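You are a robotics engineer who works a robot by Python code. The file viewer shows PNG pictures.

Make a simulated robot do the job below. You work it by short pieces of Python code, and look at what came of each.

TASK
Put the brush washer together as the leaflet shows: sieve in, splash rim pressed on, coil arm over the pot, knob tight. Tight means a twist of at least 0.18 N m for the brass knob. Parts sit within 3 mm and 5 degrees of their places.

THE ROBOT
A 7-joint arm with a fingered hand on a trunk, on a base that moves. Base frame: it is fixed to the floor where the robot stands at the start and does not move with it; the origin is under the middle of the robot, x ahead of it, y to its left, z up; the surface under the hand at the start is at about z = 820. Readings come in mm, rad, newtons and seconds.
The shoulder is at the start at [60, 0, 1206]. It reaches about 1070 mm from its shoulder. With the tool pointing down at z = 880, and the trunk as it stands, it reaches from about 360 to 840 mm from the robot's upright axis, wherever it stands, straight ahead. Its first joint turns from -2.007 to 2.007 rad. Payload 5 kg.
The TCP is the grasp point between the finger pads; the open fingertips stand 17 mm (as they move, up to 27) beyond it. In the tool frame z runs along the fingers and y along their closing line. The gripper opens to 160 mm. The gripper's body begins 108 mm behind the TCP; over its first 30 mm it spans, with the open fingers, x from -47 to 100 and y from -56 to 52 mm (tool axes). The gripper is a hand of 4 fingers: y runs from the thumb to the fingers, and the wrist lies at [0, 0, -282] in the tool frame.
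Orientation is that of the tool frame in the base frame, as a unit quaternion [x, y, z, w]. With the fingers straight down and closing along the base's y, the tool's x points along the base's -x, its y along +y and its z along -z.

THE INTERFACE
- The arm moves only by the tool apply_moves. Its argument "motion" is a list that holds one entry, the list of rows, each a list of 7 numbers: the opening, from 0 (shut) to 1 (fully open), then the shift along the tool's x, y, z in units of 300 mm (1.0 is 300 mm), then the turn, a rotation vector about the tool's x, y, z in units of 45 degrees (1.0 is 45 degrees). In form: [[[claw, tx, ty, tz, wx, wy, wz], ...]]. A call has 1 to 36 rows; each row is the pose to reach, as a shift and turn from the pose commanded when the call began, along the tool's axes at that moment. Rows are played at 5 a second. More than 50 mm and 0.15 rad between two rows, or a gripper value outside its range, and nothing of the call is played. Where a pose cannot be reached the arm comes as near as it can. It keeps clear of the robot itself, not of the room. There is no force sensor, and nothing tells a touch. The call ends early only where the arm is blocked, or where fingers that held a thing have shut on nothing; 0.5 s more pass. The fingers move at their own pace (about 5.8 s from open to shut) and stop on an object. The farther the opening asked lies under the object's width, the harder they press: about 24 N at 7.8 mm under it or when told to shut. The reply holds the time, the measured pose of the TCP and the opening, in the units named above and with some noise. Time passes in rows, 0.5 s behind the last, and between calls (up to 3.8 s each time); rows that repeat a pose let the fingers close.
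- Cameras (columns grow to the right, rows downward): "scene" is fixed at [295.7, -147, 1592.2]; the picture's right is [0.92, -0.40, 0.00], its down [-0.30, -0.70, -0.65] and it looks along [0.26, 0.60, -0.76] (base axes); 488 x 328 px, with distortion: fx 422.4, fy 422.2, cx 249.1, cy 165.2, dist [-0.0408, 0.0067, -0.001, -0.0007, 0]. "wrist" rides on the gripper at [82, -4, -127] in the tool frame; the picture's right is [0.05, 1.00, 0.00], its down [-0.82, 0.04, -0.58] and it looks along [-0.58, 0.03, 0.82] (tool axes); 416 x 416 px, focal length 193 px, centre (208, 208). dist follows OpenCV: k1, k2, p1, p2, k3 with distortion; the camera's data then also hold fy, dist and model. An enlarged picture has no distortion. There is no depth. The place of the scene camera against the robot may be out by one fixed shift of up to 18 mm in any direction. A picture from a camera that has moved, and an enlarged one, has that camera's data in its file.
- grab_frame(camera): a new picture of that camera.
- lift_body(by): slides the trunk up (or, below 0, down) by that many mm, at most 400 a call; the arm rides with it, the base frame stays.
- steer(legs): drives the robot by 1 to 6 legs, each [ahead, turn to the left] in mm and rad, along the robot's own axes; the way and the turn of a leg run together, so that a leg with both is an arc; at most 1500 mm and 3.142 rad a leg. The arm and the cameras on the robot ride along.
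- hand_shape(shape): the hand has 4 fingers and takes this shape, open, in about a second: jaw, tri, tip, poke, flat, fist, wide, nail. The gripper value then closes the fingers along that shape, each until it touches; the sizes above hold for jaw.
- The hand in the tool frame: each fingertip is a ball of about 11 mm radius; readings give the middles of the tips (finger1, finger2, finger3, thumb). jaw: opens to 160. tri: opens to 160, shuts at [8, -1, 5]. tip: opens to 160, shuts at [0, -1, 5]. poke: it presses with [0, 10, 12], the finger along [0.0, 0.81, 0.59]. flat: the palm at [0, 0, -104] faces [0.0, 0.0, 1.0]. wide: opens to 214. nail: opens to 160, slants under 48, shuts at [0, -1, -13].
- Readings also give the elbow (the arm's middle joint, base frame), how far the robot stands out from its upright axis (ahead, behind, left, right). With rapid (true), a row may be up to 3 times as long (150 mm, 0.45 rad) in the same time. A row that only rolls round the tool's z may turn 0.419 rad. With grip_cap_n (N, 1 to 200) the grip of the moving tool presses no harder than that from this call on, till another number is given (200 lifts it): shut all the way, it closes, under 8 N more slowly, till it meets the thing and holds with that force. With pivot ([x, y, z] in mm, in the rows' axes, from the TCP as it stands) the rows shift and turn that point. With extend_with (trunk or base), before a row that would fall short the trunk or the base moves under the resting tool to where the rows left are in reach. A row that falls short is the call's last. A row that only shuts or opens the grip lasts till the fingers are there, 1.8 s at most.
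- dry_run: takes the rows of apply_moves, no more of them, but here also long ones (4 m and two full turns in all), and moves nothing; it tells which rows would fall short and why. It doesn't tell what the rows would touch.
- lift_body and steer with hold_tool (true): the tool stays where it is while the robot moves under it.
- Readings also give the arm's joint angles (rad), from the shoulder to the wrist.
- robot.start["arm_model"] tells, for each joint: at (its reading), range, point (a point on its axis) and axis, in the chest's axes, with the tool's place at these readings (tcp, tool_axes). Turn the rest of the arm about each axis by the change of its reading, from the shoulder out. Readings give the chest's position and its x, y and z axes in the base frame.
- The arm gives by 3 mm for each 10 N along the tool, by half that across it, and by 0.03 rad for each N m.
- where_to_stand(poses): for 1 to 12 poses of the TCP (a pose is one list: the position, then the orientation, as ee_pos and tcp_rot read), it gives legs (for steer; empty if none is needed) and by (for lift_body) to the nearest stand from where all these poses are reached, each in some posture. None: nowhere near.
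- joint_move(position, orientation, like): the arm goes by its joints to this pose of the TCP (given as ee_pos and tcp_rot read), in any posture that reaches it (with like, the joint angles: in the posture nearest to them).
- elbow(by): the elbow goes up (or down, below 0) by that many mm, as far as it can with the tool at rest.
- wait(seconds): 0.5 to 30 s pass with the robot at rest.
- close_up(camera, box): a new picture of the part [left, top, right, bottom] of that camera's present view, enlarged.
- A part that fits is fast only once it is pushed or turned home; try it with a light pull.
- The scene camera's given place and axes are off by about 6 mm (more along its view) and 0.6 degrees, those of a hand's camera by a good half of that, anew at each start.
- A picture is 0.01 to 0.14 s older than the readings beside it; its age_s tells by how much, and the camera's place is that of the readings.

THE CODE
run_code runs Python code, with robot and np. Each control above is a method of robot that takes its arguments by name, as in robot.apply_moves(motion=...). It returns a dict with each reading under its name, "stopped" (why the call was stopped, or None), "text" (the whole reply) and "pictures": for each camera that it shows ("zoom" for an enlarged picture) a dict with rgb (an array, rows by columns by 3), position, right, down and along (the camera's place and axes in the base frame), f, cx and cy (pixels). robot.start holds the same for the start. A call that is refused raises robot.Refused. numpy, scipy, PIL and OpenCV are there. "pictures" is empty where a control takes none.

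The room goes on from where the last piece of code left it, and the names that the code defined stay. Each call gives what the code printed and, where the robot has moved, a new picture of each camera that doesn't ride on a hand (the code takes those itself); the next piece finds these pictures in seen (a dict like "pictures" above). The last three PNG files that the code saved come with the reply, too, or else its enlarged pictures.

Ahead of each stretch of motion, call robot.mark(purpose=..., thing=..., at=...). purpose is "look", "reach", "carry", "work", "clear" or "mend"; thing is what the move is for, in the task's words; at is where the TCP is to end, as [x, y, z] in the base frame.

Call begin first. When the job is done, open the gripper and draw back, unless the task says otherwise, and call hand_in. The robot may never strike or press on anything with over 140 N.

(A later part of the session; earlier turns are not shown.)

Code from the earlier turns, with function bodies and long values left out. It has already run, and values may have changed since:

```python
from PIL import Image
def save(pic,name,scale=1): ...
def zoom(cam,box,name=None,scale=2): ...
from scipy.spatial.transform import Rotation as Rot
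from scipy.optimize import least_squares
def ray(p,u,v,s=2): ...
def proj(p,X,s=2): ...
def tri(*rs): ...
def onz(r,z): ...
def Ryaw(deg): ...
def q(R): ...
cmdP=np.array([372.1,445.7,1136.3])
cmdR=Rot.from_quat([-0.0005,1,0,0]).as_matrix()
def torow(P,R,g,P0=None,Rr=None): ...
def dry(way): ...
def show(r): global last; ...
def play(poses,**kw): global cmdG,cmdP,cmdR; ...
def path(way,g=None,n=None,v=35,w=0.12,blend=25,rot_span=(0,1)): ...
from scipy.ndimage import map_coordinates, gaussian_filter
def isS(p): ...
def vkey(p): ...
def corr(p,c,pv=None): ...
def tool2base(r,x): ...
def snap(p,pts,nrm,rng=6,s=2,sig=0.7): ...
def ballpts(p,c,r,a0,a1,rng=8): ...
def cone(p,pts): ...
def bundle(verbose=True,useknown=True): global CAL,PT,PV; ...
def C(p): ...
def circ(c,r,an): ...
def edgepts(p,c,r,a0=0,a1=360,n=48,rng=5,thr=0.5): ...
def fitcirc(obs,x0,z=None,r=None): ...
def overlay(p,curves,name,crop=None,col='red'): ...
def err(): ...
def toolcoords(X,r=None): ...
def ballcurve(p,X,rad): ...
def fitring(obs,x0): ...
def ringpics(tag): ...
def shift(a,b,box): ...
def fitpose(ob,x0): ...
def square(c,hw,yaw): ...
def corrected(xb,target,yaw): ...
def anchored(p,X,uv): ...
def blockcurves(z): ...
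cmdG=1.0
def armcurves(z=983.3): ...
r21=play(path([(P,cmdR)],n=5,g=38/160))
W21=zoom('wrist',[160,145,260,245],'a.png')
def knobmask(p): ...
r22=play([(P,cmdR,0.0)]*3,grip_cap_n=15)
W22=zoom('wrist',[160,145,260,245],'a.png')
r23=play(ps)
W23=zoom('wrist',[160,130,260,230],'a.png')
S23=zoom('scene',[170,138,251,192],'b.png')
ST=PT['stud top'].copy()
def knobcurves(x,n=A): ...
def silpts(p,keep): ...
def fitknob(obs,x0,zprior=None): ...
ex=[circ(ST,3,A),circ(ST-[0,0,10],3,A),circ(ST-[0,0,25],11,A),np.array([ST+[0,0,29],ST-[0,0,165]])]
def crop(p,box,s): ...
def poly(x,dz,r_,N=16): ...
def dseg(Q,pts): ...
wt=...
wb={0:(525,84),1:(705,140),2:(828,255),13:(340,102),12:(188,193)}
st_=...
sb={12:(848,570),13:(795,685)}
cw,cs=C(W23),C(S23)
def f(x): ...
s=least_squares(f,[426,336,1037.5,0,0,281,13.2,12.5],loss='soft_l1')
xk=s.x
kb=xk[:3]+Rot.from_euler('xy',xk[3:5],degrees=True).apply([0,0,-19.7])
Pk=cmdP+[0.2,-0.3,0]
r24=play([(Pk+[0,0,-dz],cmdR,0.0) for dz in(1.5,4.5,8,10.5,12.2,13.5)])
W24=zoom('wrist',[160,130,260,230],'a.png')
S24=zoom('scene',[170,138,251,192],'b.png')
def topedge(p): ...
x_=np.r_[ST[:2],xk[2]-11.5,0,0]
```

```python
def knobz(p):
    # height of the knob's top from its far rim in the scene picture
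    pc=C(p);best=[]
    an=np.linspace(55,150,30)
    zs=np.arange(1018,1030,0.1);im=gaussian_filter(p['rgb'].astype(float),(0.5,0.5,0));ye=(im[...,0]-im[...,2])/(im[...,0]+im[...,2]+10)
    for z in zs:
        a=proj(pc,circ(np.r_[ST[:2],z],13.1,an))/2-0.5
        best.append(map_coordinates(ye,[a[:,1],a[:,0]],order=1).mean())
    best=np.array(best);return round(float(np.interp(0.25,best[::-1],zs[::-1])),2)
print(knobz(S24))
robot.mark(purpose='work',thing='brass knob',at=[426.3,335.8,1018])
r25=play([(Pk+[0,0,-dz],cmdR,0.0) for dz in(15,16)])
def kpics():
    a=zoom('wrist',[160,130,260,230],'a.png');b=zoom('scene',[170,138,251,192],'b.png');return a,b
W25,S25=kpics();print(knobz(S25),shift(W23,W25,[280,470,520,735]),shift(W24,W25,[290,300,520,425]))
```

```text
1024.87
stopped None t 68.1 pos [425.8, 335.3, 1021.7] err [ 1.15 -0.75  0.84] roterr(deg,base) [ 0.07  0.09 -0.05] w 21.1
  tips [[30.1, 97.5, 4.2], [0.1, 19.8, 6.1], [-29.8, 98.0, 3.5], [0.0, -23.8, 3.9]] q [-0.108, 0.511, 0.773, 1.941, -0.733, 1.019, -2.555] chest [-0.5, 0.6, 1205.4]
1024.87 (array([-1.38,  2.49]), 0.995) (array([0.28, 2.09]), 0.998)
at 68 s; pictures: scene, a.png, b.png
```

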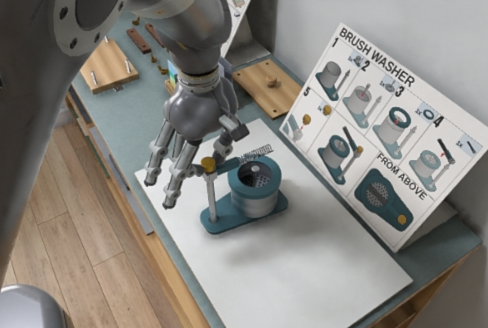

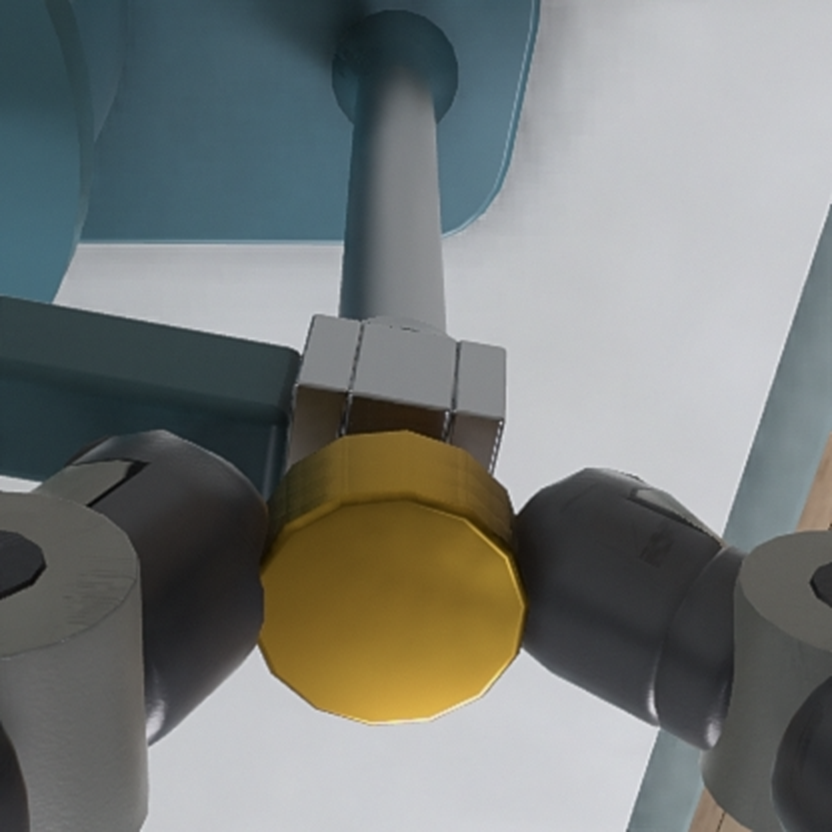

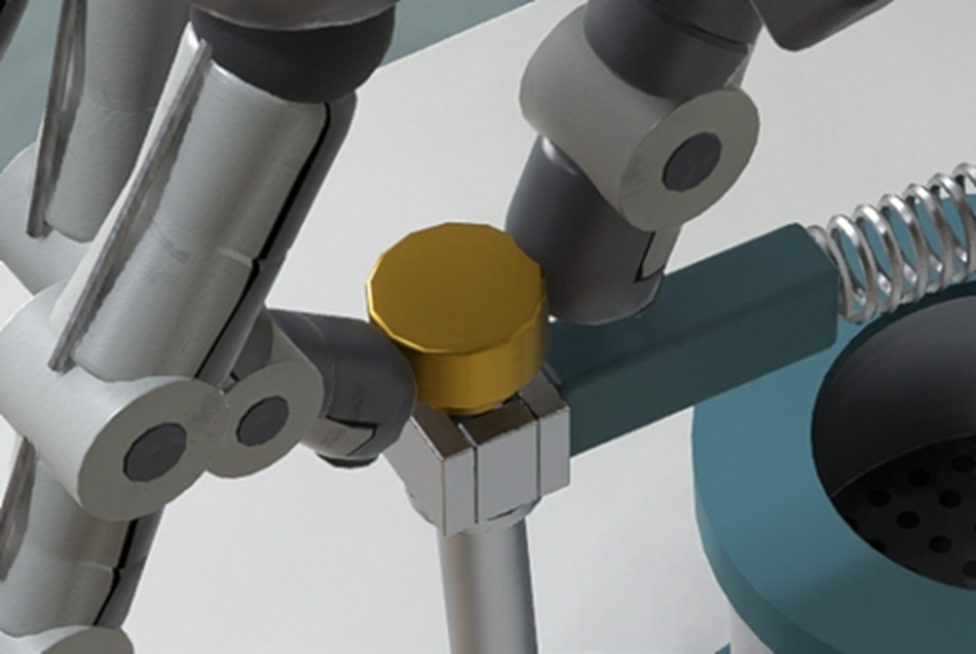

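```python
for r_,p in((r21,W21),(r22,W22),(r23,W23),(r24,W24),(r25,W25)):
    print(toolcoords(p['position'],r_),proj(corr(p,CAL),r_['ee_pos']))
def knob_in_tool(p,r_,uv,zt=-1.8):
    o,d=ray(corr(p,CAL),*uv);Rm=Rot.from_quat(r_['tcp_rot']).as_matrix();o=np.array([81.5,-4.8,-127.4])+Rm.T@(o-p['position']);d=Rm.T@d
    return o+d*(zt-o[2])/d[2]
uv=proj(C(W23),xk[:3])[0];print(uv,knob_in_tool(W25,r25,uv+[-1.4,2.5]))
```

```text
[  83.01   -4.73 -127.05] [[407.74 480.14]]
[  81.37   -5.27 -127.16] [[417.31 466.65]]
[  81.88   -3.94 -127.21] [[394.97 600.13]]
[  82.68   -3.21 -128.44] [[388.88 597.39]]
[  82.66   -4.31 -128.34] [[400.31 597.69]]
[390.16 614.93] [-1.67 -1.55 -1.8 ]
at 68 s; pictures: none, as the robot has not moved
```

```python
PIV=np.array([-0.5,-1.1,0.])
def turn(deg,step=0.25,g=None,n=None,**kw):
    """deg>0: clockwise from above = positive about tool z"""
    global cmdP,cmdR,cmdG
    g=cmdG if g is None else g
    a=np.radians(deg);N=n or int(np.ceil(abs(a)/step))+2
    wgt=np.ones(N);wgt[0]=wgt[-1]=0.35
    if N>4: wgt[1]=wgt[-2]=0.7
    an=np.cumsum(wgt)/wgt.sum()*a
    r=robot.apply_moves(motion=[[[g,0,0,0,0,0,float(x/(np.pi/4))] for x in an]],pivot=PIV.tolist(),**kw)
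    Rn=cmdR@Rot.from_rotvec([0,0,a]).as_matrix();cmdP=cmdP+cmdR@PIV-Rn@PIV;cmdR=Rn;cmdG=g
    show(r)
    if r['stopped']: print(r['text'])
    return r
Sbase=zoom('scene',[185,140,305,240])
r26=turn(120)
W26,S26=kpics();print(knobz(S26),shift(W25,W26,[280,470,520,735]))
b_=zoom('scene',[185,140,305,240],'c.png')
```

```text
stopped None t 70.7 pos [426.4, 337.2, 1020.9] err [ 1.01 -0.81  0.04] roterr(deg,base) [ 0.1  -0.13  0.05] w 21.1
  tips [[30.1, 97.5, 4.2], [0.1, 19.8, 6.1], [-29.8, 98.0, 3.5], [0.0, -23.8, 3.9]] q [-0.442, 0.421, 0.361, 1.937, -0.454, 0.953, -0.649] chest [-0.6, 0.6, 1205.3]
Traceback (most recent call last):
  File "code58", line 18, in <module>
    W26,S26=kpics();print(knobz(S26),shift(W25,W26,[280,470,520,735]))
                                     ~~~~~^^^^^^^^^^^^^^^^^^^^^^^^^^^
  File "code32", line 9, in shift
    cc,M=cv2.findTransformECC(A_[y0:y1,x0:x1].copy(),B_,M,cv2.MOTION_TRANSLATION,(3,100,1e-6),None,3)
         ~~~~~~~~~~~~~~~~~~~~^^^^^^^^^^^^^^^^^^^^^^^^^^^^^^^^^^^^^^^^^^^^^^^^^^^^^^^^^^^^^^^^^^^^^^^^
cv2.error: OpenCV(4.12.0) /io/opencv/modules/video/src/ecc.cpp:589: error: (-7:Iterations do not converge) The algorithm stopped before its convergence. The correlation is going to be minimized. Images may be uncorrelated or non-overlapped in function 'findTransformECC'
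at 71 s; pictures: scene, a.png, b.png
```

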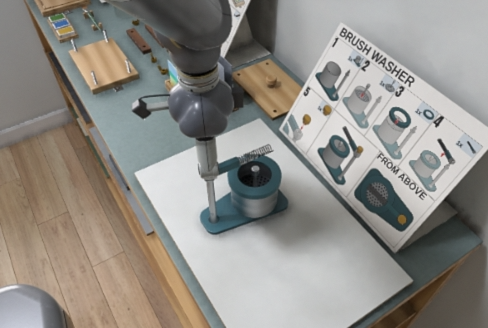

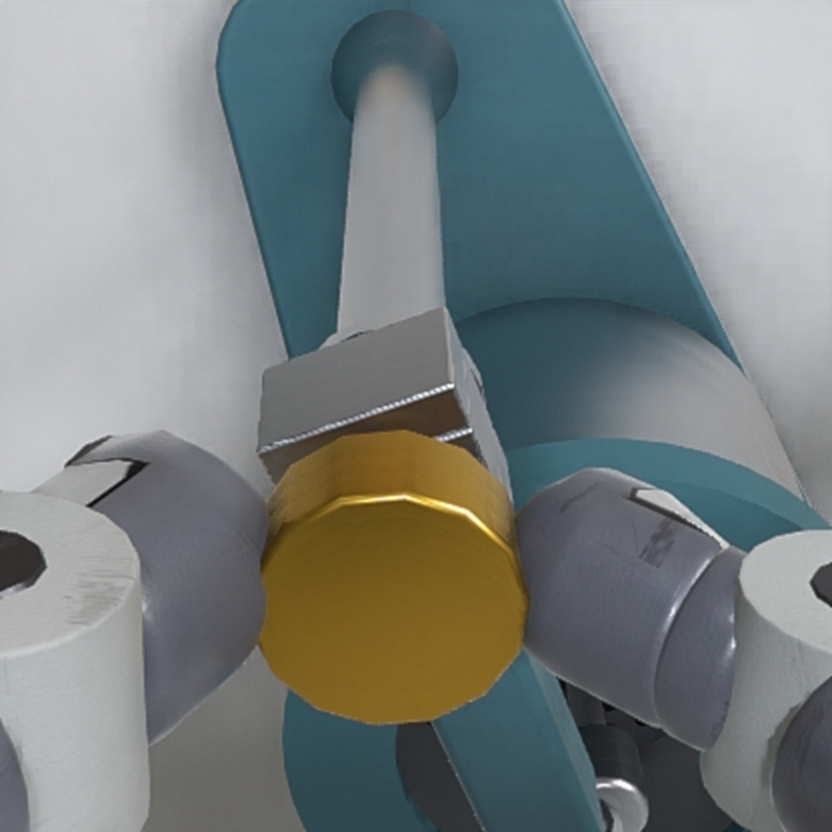

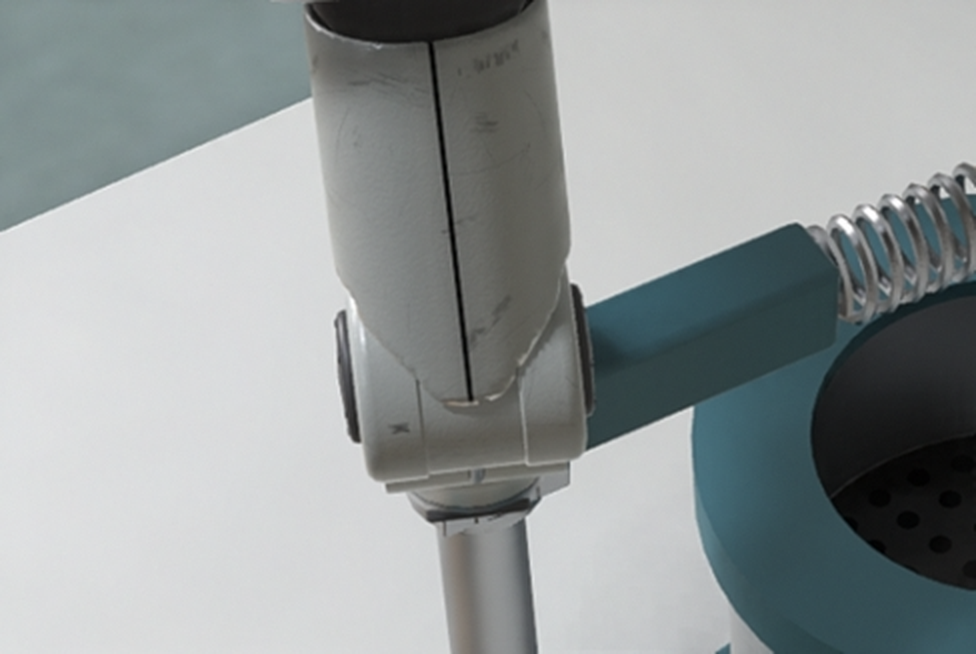

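```python
_shift=shift
def shift(a,b,box):
    try: return _shift(a,b,box)
    except Exception: return None
r27=turn(120)
W27,S27=kpics();print(knobz(S27),'arm',shift(S25,S27,[760,150,970,350]),'post',shift(S25,S27,[400,480,560,650]))
```

```text
stopped None t 73.2 pos [427.7, 336.0, 1021.0] err [ 0.98 -0.39  0.14] roterr(deg,base) [ 0.03 -0.36 -0.08] w 21.1
  tips [[30.1, 97.5, 4.2], [0.1, 19.8, 6.1], [-29.8, 98.0, 3.5], [0.0, -23.8, 3.9]] q [-0.794, 0.398, -0.059, 1.939, -0.22, 0.935, 1.258] chest [-0.3, -0.7, 1205.8]
1024.14 arm (array([1.5 , 1.97]), 0.192) post (array([ 0.05, -0.01]), 1.0)
at 73 s; pictures: scene, a.png, b.png
```

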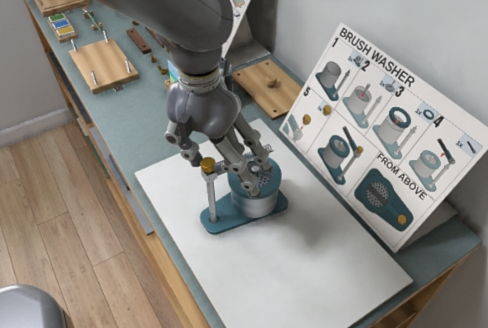

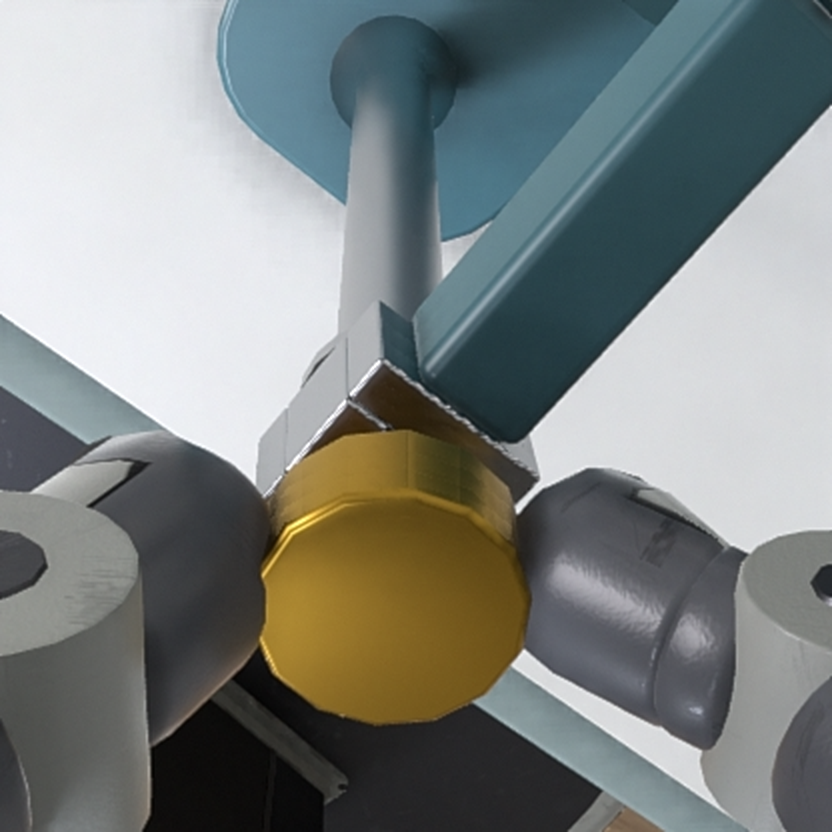

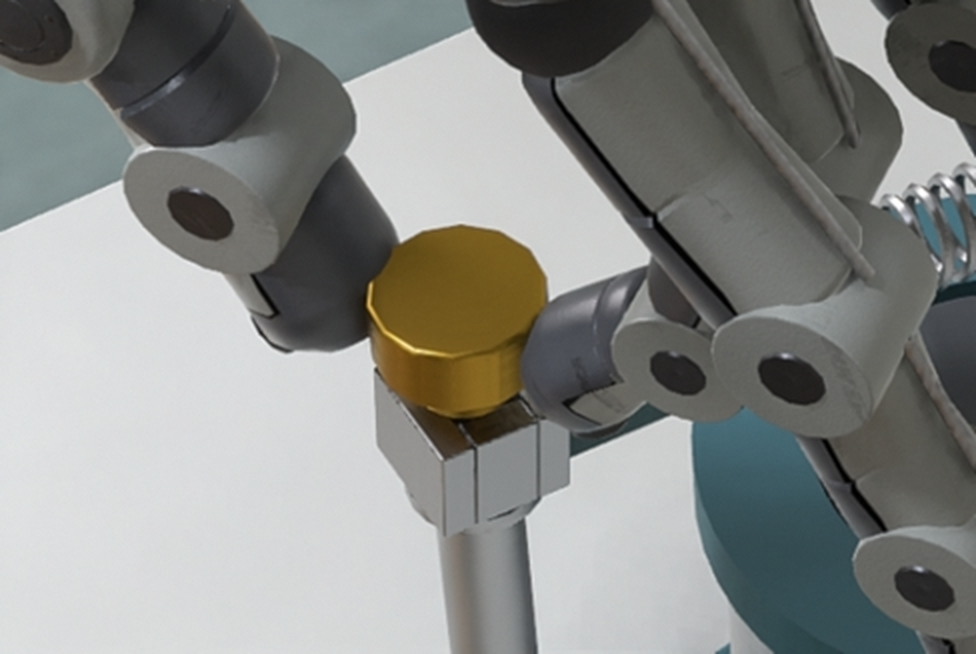

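```python
def seq(rows,**kw):
    """rows: (g, [tx,ty,tz] mm in tool axes, roll in rad), about the knob's axis"""
    global cmdP,cmdR,cmdG
    r=robot.apply_moves(motion=[[[float(g)]+[float(v)/300 for v in t]+[0,0,float(a/(np.pi/4))] for g,t,a in rows]],pivot=PIV.tolist(),**kw)
    g,t,a=rows[-1]
    Rn=cmdR@Rot.from_rotvec([0,0,a]).as_matrix();cmdP=cmdP+cmdR@(PIV+np.array(t))-Rn@PIV;cmdR=Rn;cmdG=g
    show(r)
    if r['stopped']: print(r['text'])
    return r
def ramp(deg,step):
    a=np.radians(deg);N=int(np.ceil(abs(a)/step))+2;wgt=np.ones(N);wgt[0]=wgt[-1]=0.35
    if N>4: wgt[1]=wgt[-2]=0.7
    return np.cumsum(wgt)/wgt.sum()*a
GO=38/160
an=ramp(95,0.28)
r=seq([(0,[0,0,0],a) for a in an]+[(0,[0,0,-1.2],an[-1]),(GO,[0,0,-1.2],an[-1])])
W28,S28=kpics();print(knobz(S28));save(W28,'c.png',2)
if r['grip_width']>34 and not r['stopped']:
    r29=seq([(GO,[0,0,-0.9],a) for a in ramp(-345,0.38)])
    W29,S29=kpics();print(knobz(S29),'arm',shift(S25,S29,[760,150,970,350]),'post',shift(S25,S29,[400,480,560,650]))
```

```text
stopped None t 76.2 pos [426.1, 335.5, 1021.8] err [ 1.04 -0.22 -0.26] roterr(deg,base) [ 0.16 -0.2  -0.05] w 36.5
  tips [[29.3, 121.6, -12.4], [0.3, 29.0, 6.2], [-30.0, 121.9, -12.6], [-0.6, -31.4, 4.8]] q [-1.093, 0.424, -0.417, 1.944, -0.023, 0.951, 2.744] chest [-0.3, -0.4, 1205.8]
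1018.0
stopped None t 80.2 pos [424.3, 334.6, 1023.4] err [-0.5  -1.3   0.44] roterr(deg,base) [ 0.29 -0.18  0.07] w 36.8
  tips [[29.5, 125.3, -14.9], [0.3, 29.0, 6.2], [-29.8, 124.8, -14.3], [-0.6, -31.4, 4.8]] q [-0.079, 0.52, 0.813, 1.946, -0.763, 1.025, -2.707] chest [-0.4, -0.4, 1205.8]
1023.94 arm (array([0.01, 0.09]), 0.997) post (array([ 0.05, -0.05]), 1.0)
at 80 s; pictures: scene, c.png, a.png, b.png
```

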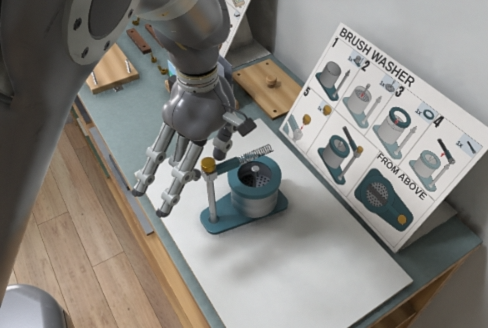

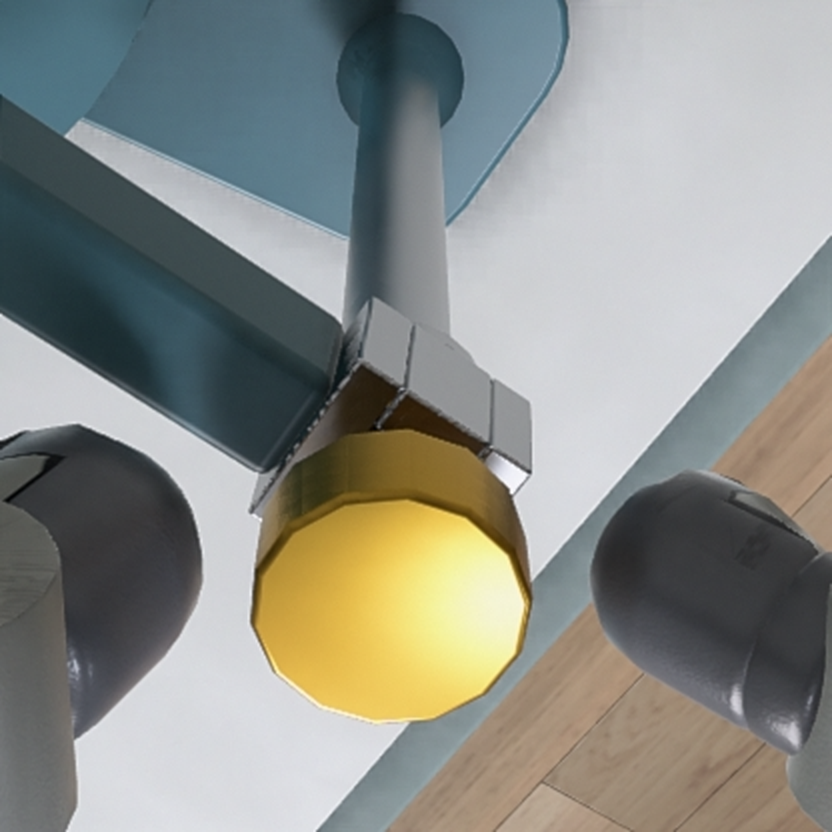

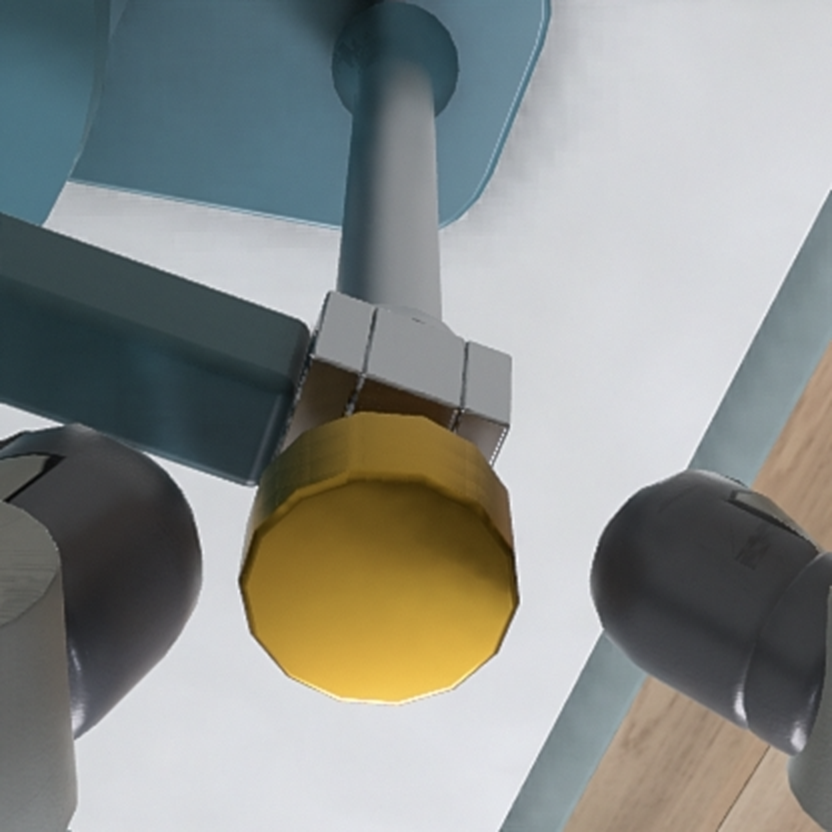

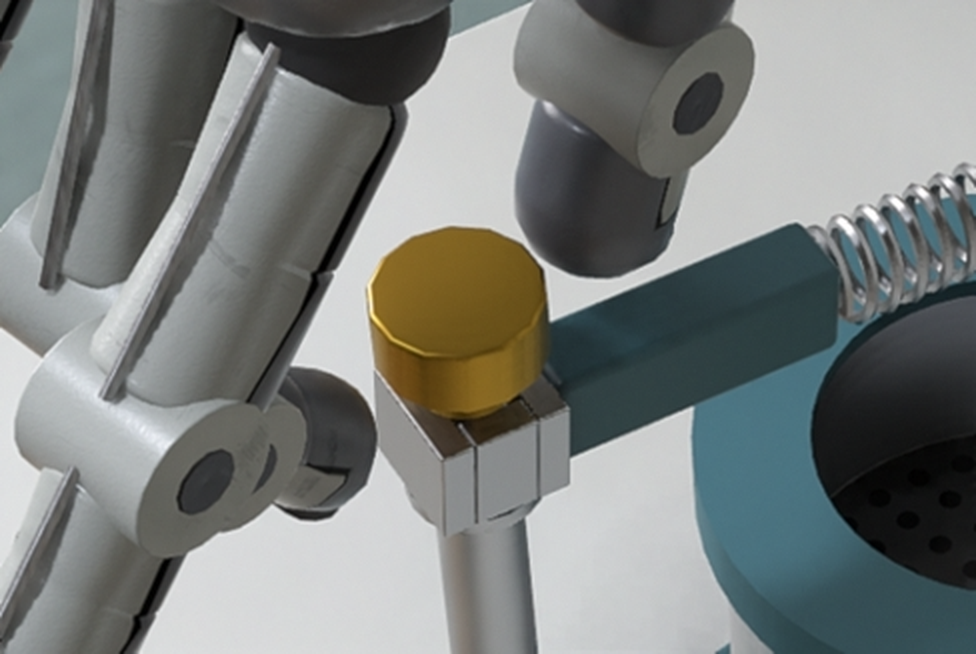

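```python
t0=np.array([0.6,-0.7,0.3])
an=ramp(345,0.3)
t1=t0+[0,0,1.7]
r30=seq([(0,t0,0),(0,t0,0),(0,t1,0)]+[(0,t1,a) for a in an],grip_cap_n=15)
W30,S30=kpics();print(knobz(S30),'arm',shift(S25,S30,[760,150,970,350]),'post',shift(S25,S30,[400,480,560,650]))
zoom('scene',[185,140,305,240],'c.png');
```

```text
stopped None t 86.6 pos [427.2, 335.8, 1021.5] err [1.25 0.32 0.54] roterr(deg,base) [ 0.3   0.11 -0.31] w 21.7
  tips [[29.9, 95.8, 3.7], [-0.8, 19.9, 5.8], [-30.1, 93.8, 4.8], [0.1, -24.5, 4.5]] q [-1.082, 0.426, -0.41, 1.943, -0.017, 0.953, 2.74] chest [-0.4, -0.4, 1205.8]
1018.0 arm (array([0.39, 0.13]), 0.997) post (array([0.84, 3.99]), 0.415)
at 87 s; pictures: scene, a.png, b.png, c.png
```

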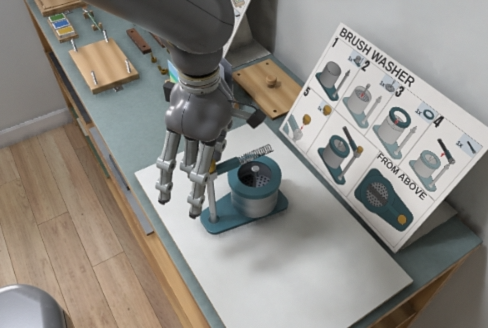

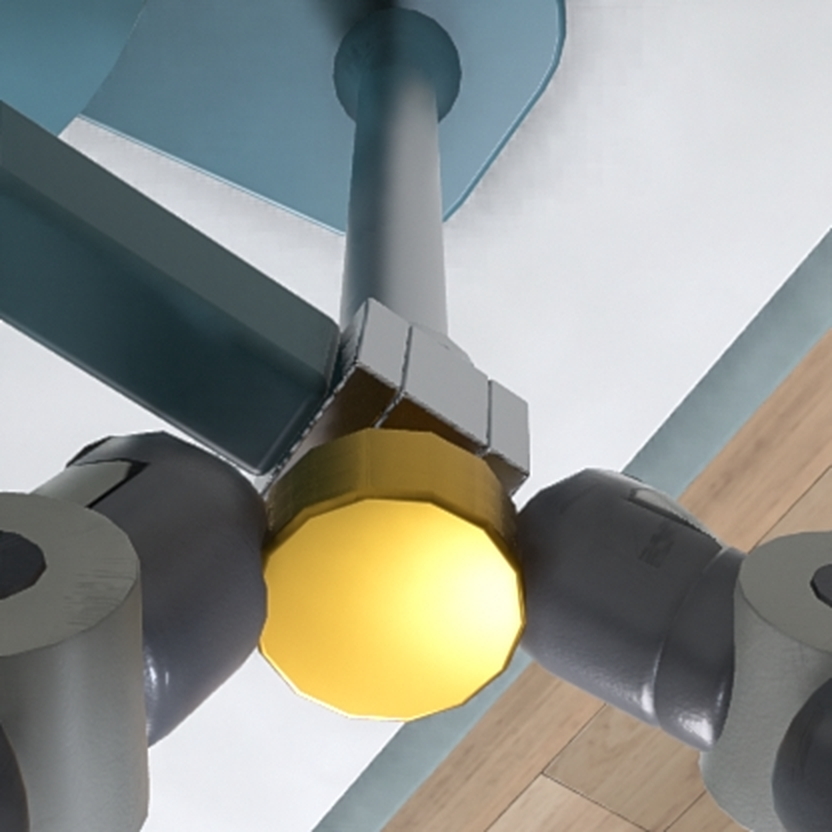

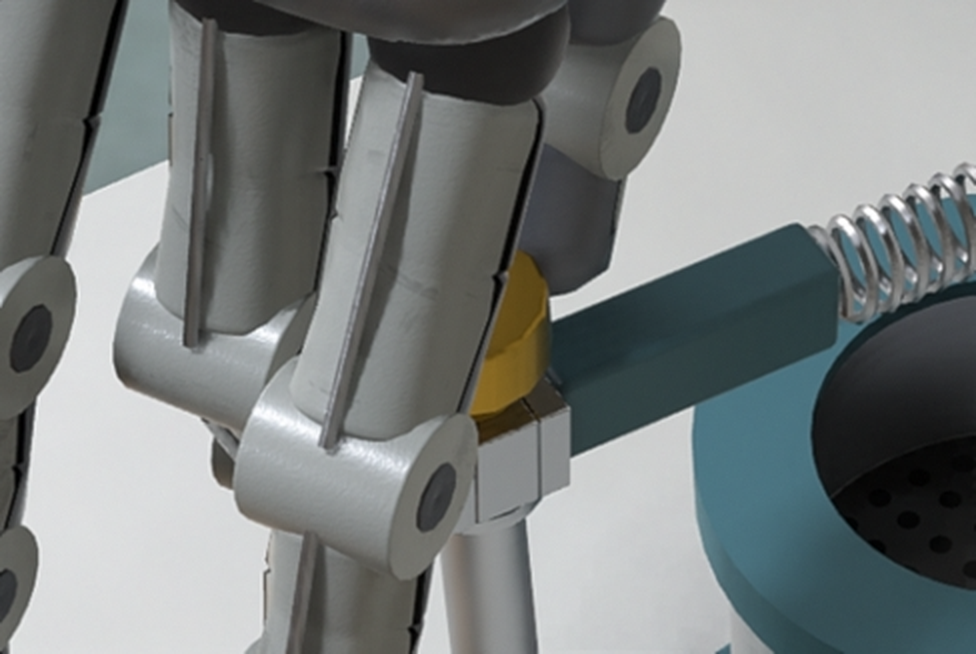

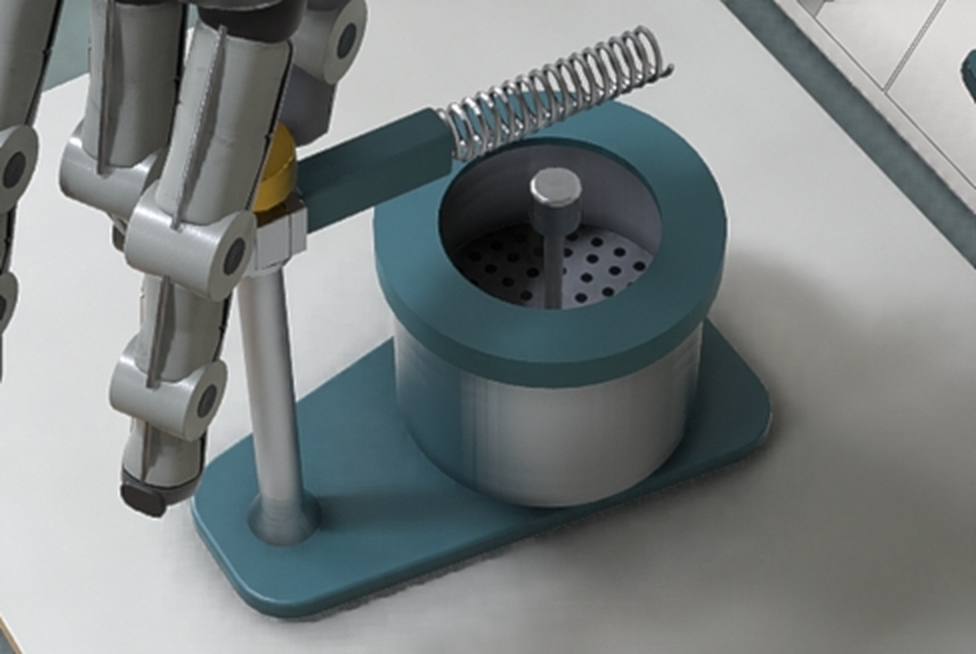

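```python
r31=seq([(0,[0,0,-0.8],0),(GO,[0,0,-0.8],0)]+[(GO,[0,0,-0.8],a) for a in ramp(-345,0.38)])
W31,S31=kpics();print(knobz(S31),'arm',shift(S25,S31,[760,150,970,350]),'post',shift(S25,S31,[400,480,560,650]))
crop(S31,[340,200,620,560],3).save('c.png')
```

```text
stopped None t 91.7 pos [426.1, 334.3, 1022.3] err [ 0.41 -1.35  0.54] roterr(deg,base) [-0.32 -0.07  0.07] w 37.8
  tips [[30.6, 124.2, -15.1], [0.1, 29.5, 5.9], [-29.7, 123.9, -13.9], [-0.1, -31.5, 4.3]] q [-0.096, 0.52, 0.791, 1.939, -0.754, 1.028, -2.719] chest [-0.1, -0.5, 1205.4]
1022.93 arm (array([0.47, 0.07]), 0.997) post (array([0.49, 0.03]), 0.999)
at 92 s; pictures: scene, a.png, b.png, c.png
```

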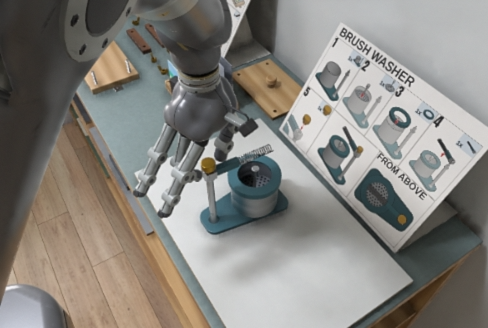

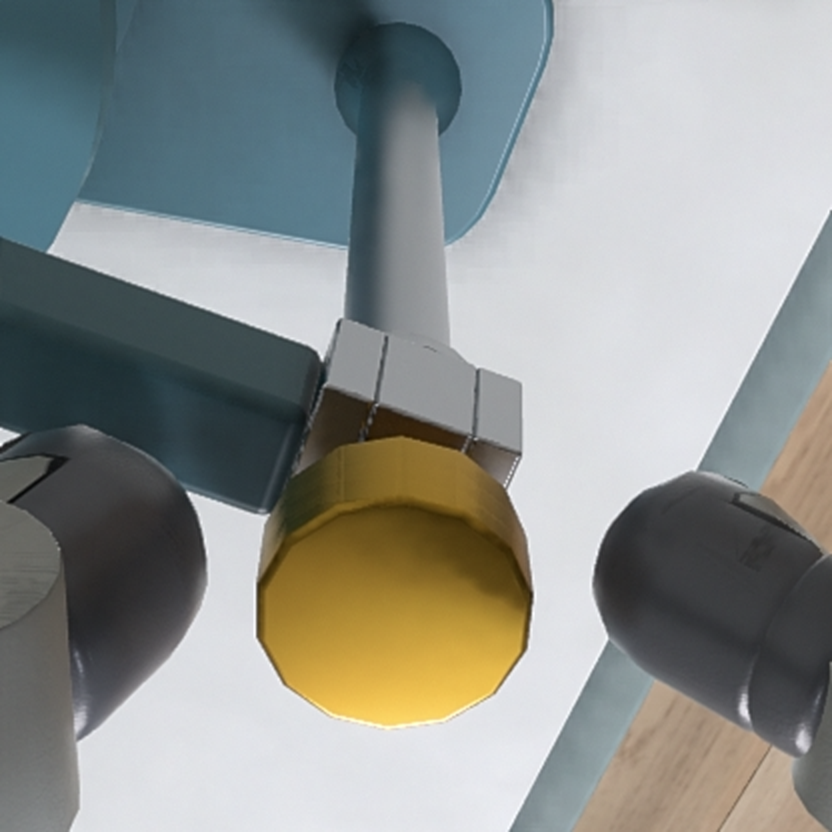

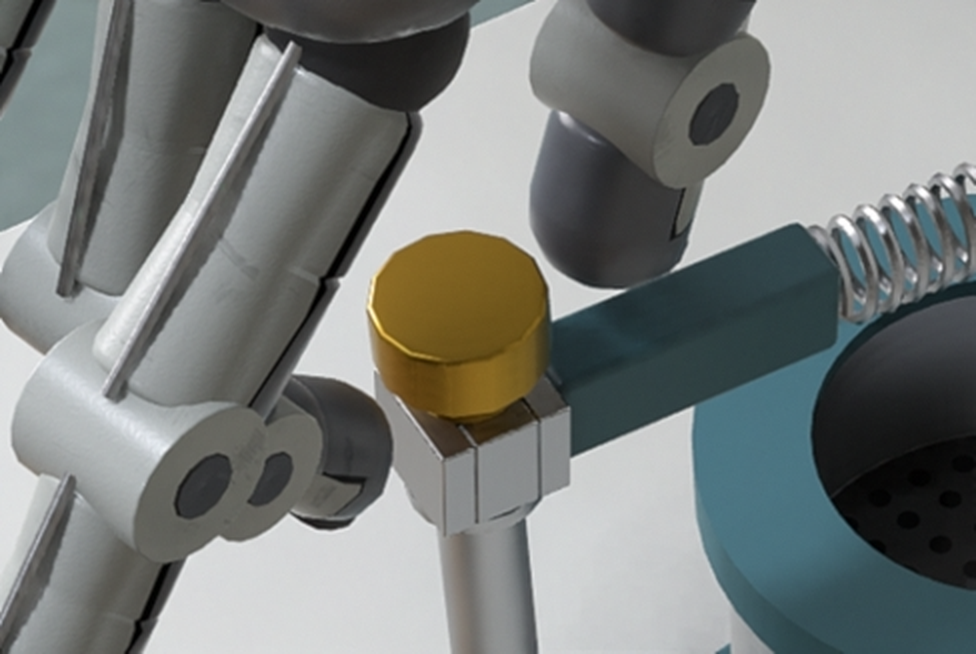

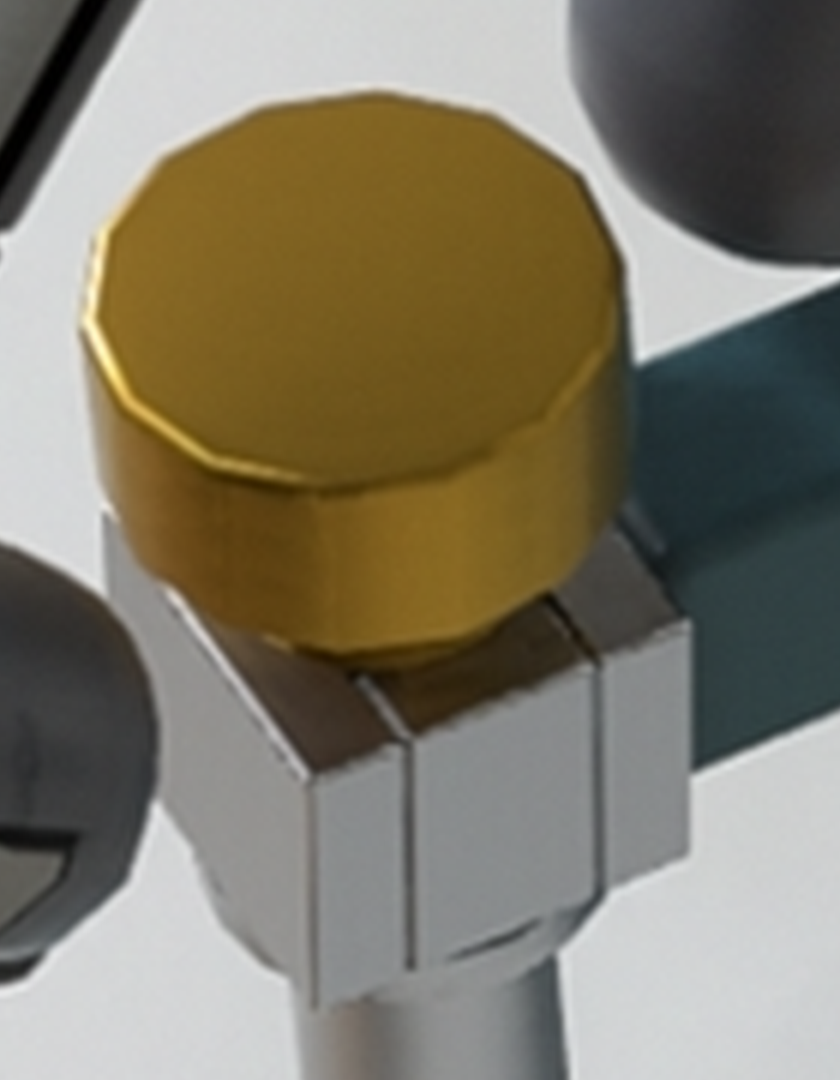

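```python
t0=np.array([-0.6,0.4,0.0]);t1=t0+[0,0,2.6]
r32=seq([(0,t0,0),(0,t0,0),(0,t1,0)]+[(0,t1,a) for a in ramp(195,0.28)],grip_cap_n=15)
W32,S32=kpics();print(knobz(S32),'arm',shift(S25,S32,[760,150,970,350]),'post',shift(S25,S32,[400,480,560,650]))
B32=zoom('scene',[185,140,305,240],'c.png');print('pot',shift(Sbase,B32,[400,340,800,520]))
```

```text
stopped None t 96.5 pos [428.1, 337.7, 1019.8] err [1.25 0.08 0.64] roterr(deg,base) [ 0.24  0.1  -0.1 ] w 22.4
  tips [[29.6, 94.6, 3.6], [0.2, 20.6, 6.4], [-31.0, 100.4, 3.7], [-0.2, -23.2, 4.4]] q [-0.637, 0.405, 0.122, 1.936, -0.311, 0.935, 0.372] chest [-0.4, -0.6, 1205.4]
1022.4 arm (array([0.8 , 0.35]), 0.964) post (array([0.34, 0.09]), 1.0)
pot (array([-0.25,  0.1 ]), 0.994)
at 97 s; pictures: scene, a.png, b.png, c.png
```

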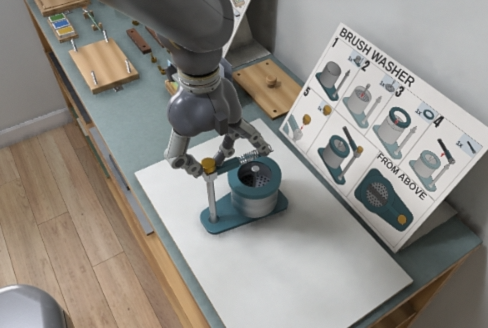

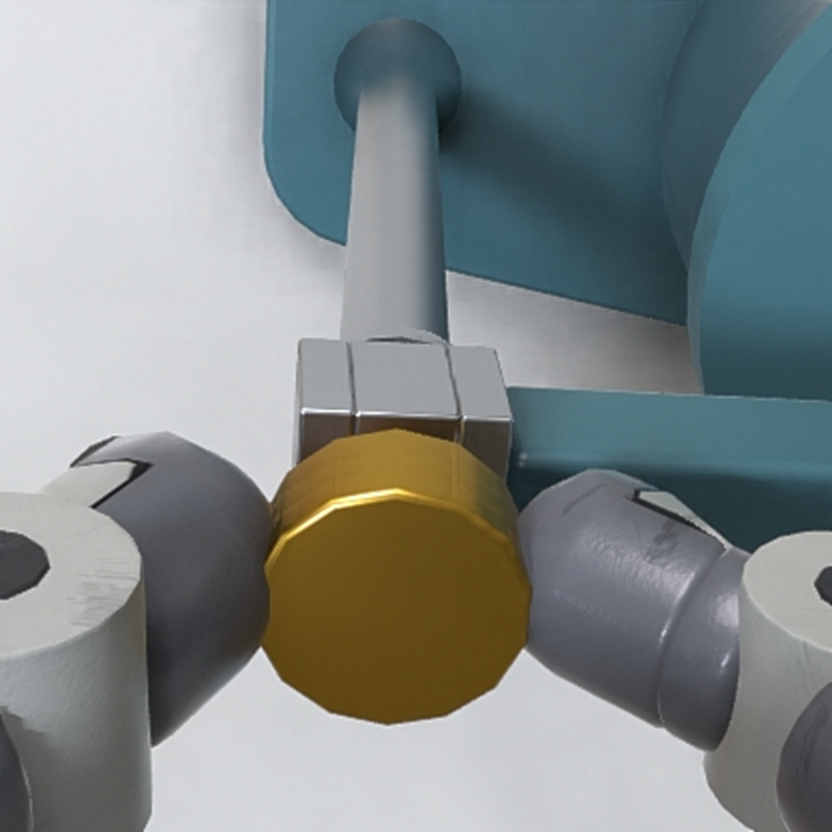

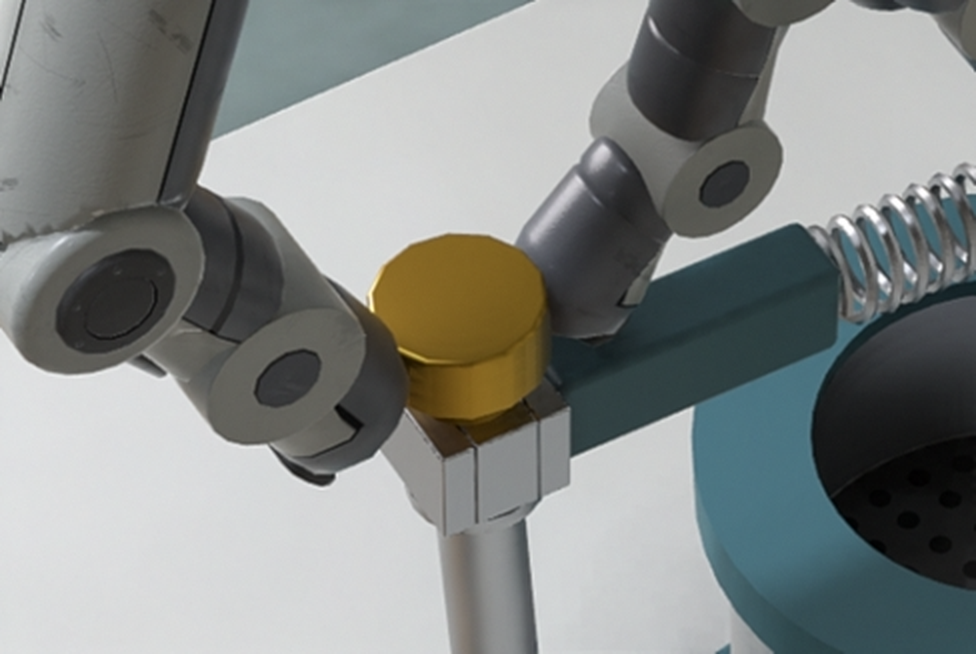

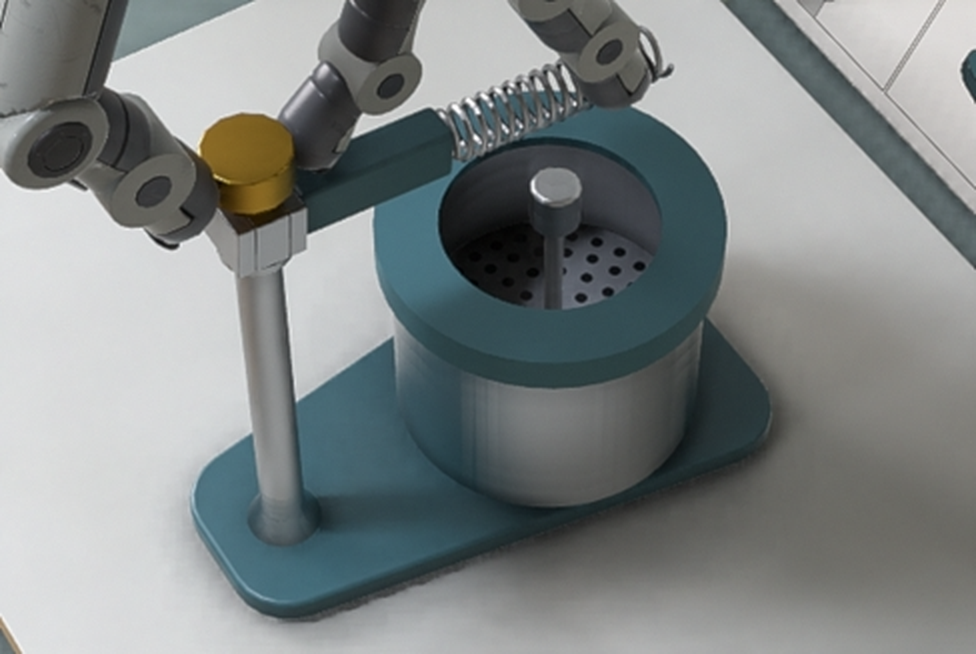

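```python
r33=seq([(0,[0,0,0],a) for a in ramp(150,0.25)],grip_cap_n=9)
W33,S33=kpics();print('arm',shift(S25,S33,[760,150,970,350]))
B33=zoom('scene',[185,140,305,240],'c.png');print('pot',shift(Sbase,B33,[400,340,800,520]))
```

```text
stopped None t 99.5 pos [425.6, 335.1, 1019.7] err [ 0.26 -0.75  0.54] roterr(deg,base) [ 0.26  0.01 -0.41] w 23.2
  tips [[30.2, 94.9, 5.0], [0.2, 20.6, 6.4], [-30.0, 93.6, 3.8], [-0.2, -23.2, 4.4]] q [-1.103, 0.429, -0.435, 1.944, -0.003, 0.951, 2.731] chest [-0.4, -0.2, 1205.4]
arm (array([ 0.18, -0.2 ]), 0.995)
pot (array([-0.74,  0.53]), 0.986)
at 99 s; pictures: scene, a.png, b.png, c.png
```

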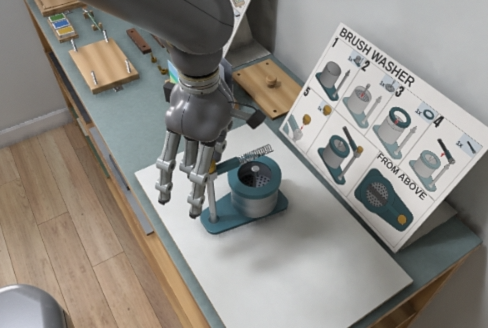

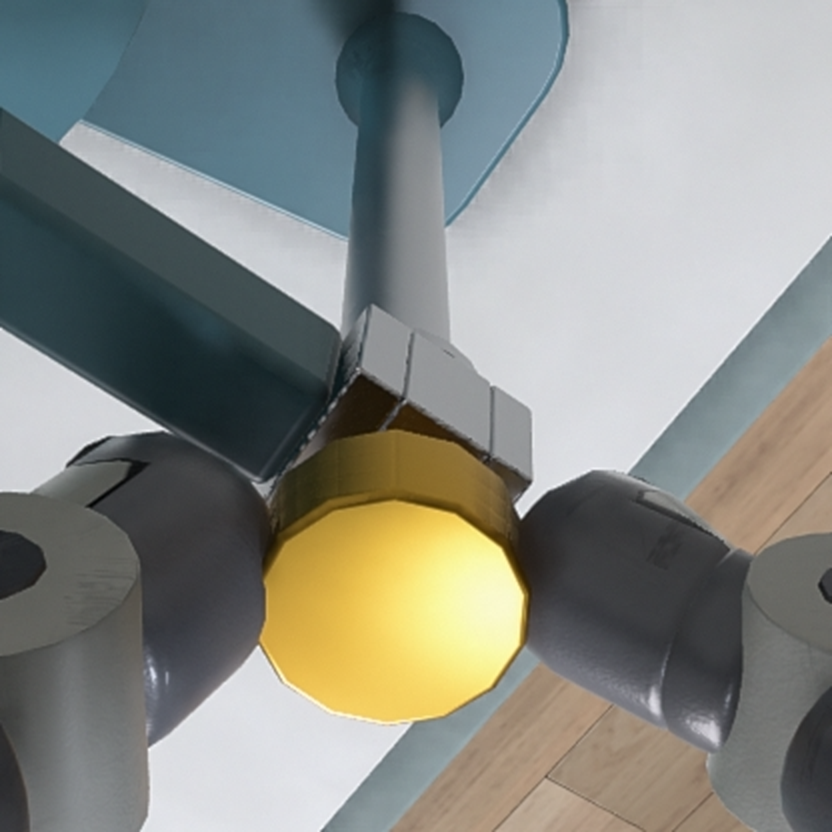

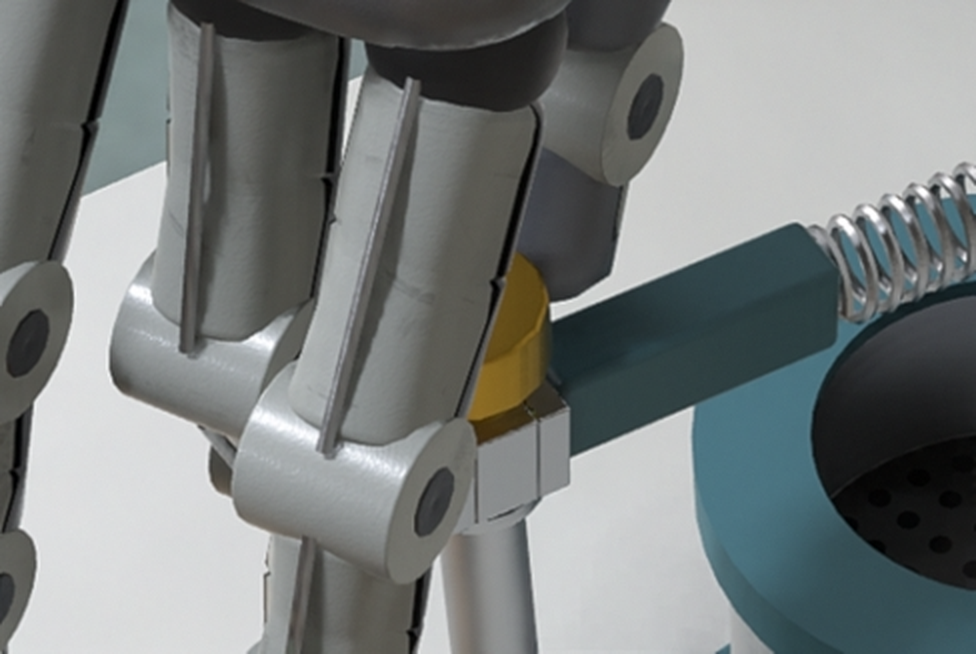

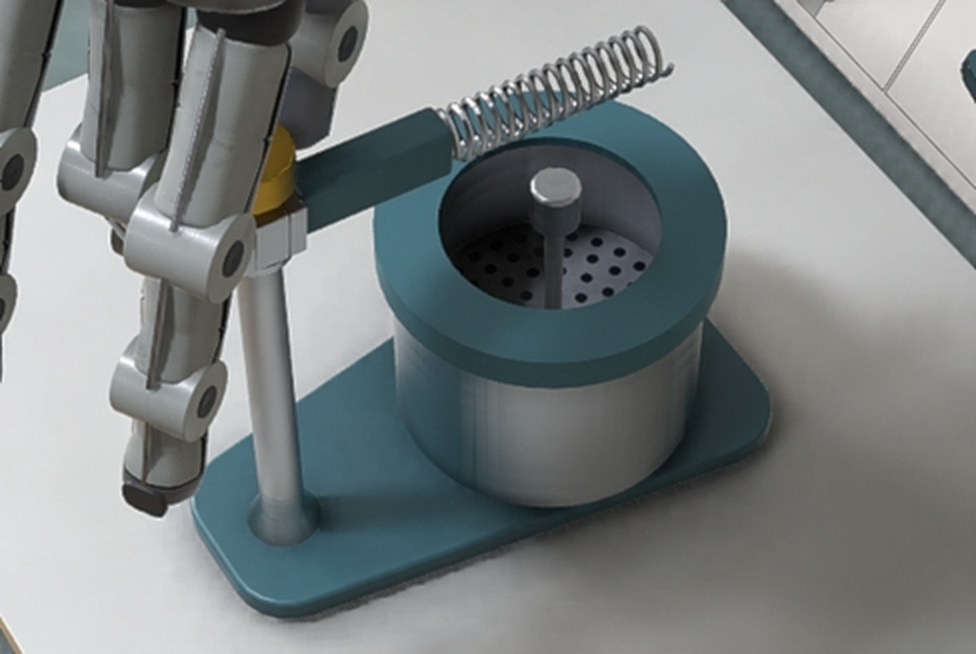

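```python
r34=seq([(0,[0,0,-1.7],0),(GO,[0,0,-1.7],0)]+[(GO,[0,0,-1.7],a) for a in ramp(-345,0.38)])
W34,S34=kpics();print(knobz(S34),'arm',shift(S25,S34,[760,150,970,350]),'post',shift(S25,S34,[400,480,560,650]))
crop(S34,[340,200,620,560],3).save('c.png')
```

```text
stopped None t 104.6 pos [425.0, 335.7, 1021.3] err [-0.07 -0.32  0.44] roterr(deg,base) [0.16 0.04 0.16] w 37.7
  tips [[30.1, 124.8, -14.8], [-0.3, 28.6, 6.2], [-29.7, 121.8, -12.7], [-0.1, -30.7, 4.1]] q [-0.084, 0.525, 0.805, 1.943, -0.761, 1.025, -2.71] chest [-0.4, -0.4, 1205.4]
1021.98 arm (array([ 0.14, -0.47]), 0.995) post (array([ 0.2 , -0.01]), 1.0)
at 105 s; pictures: scene, a.png, b.png, c.png
```

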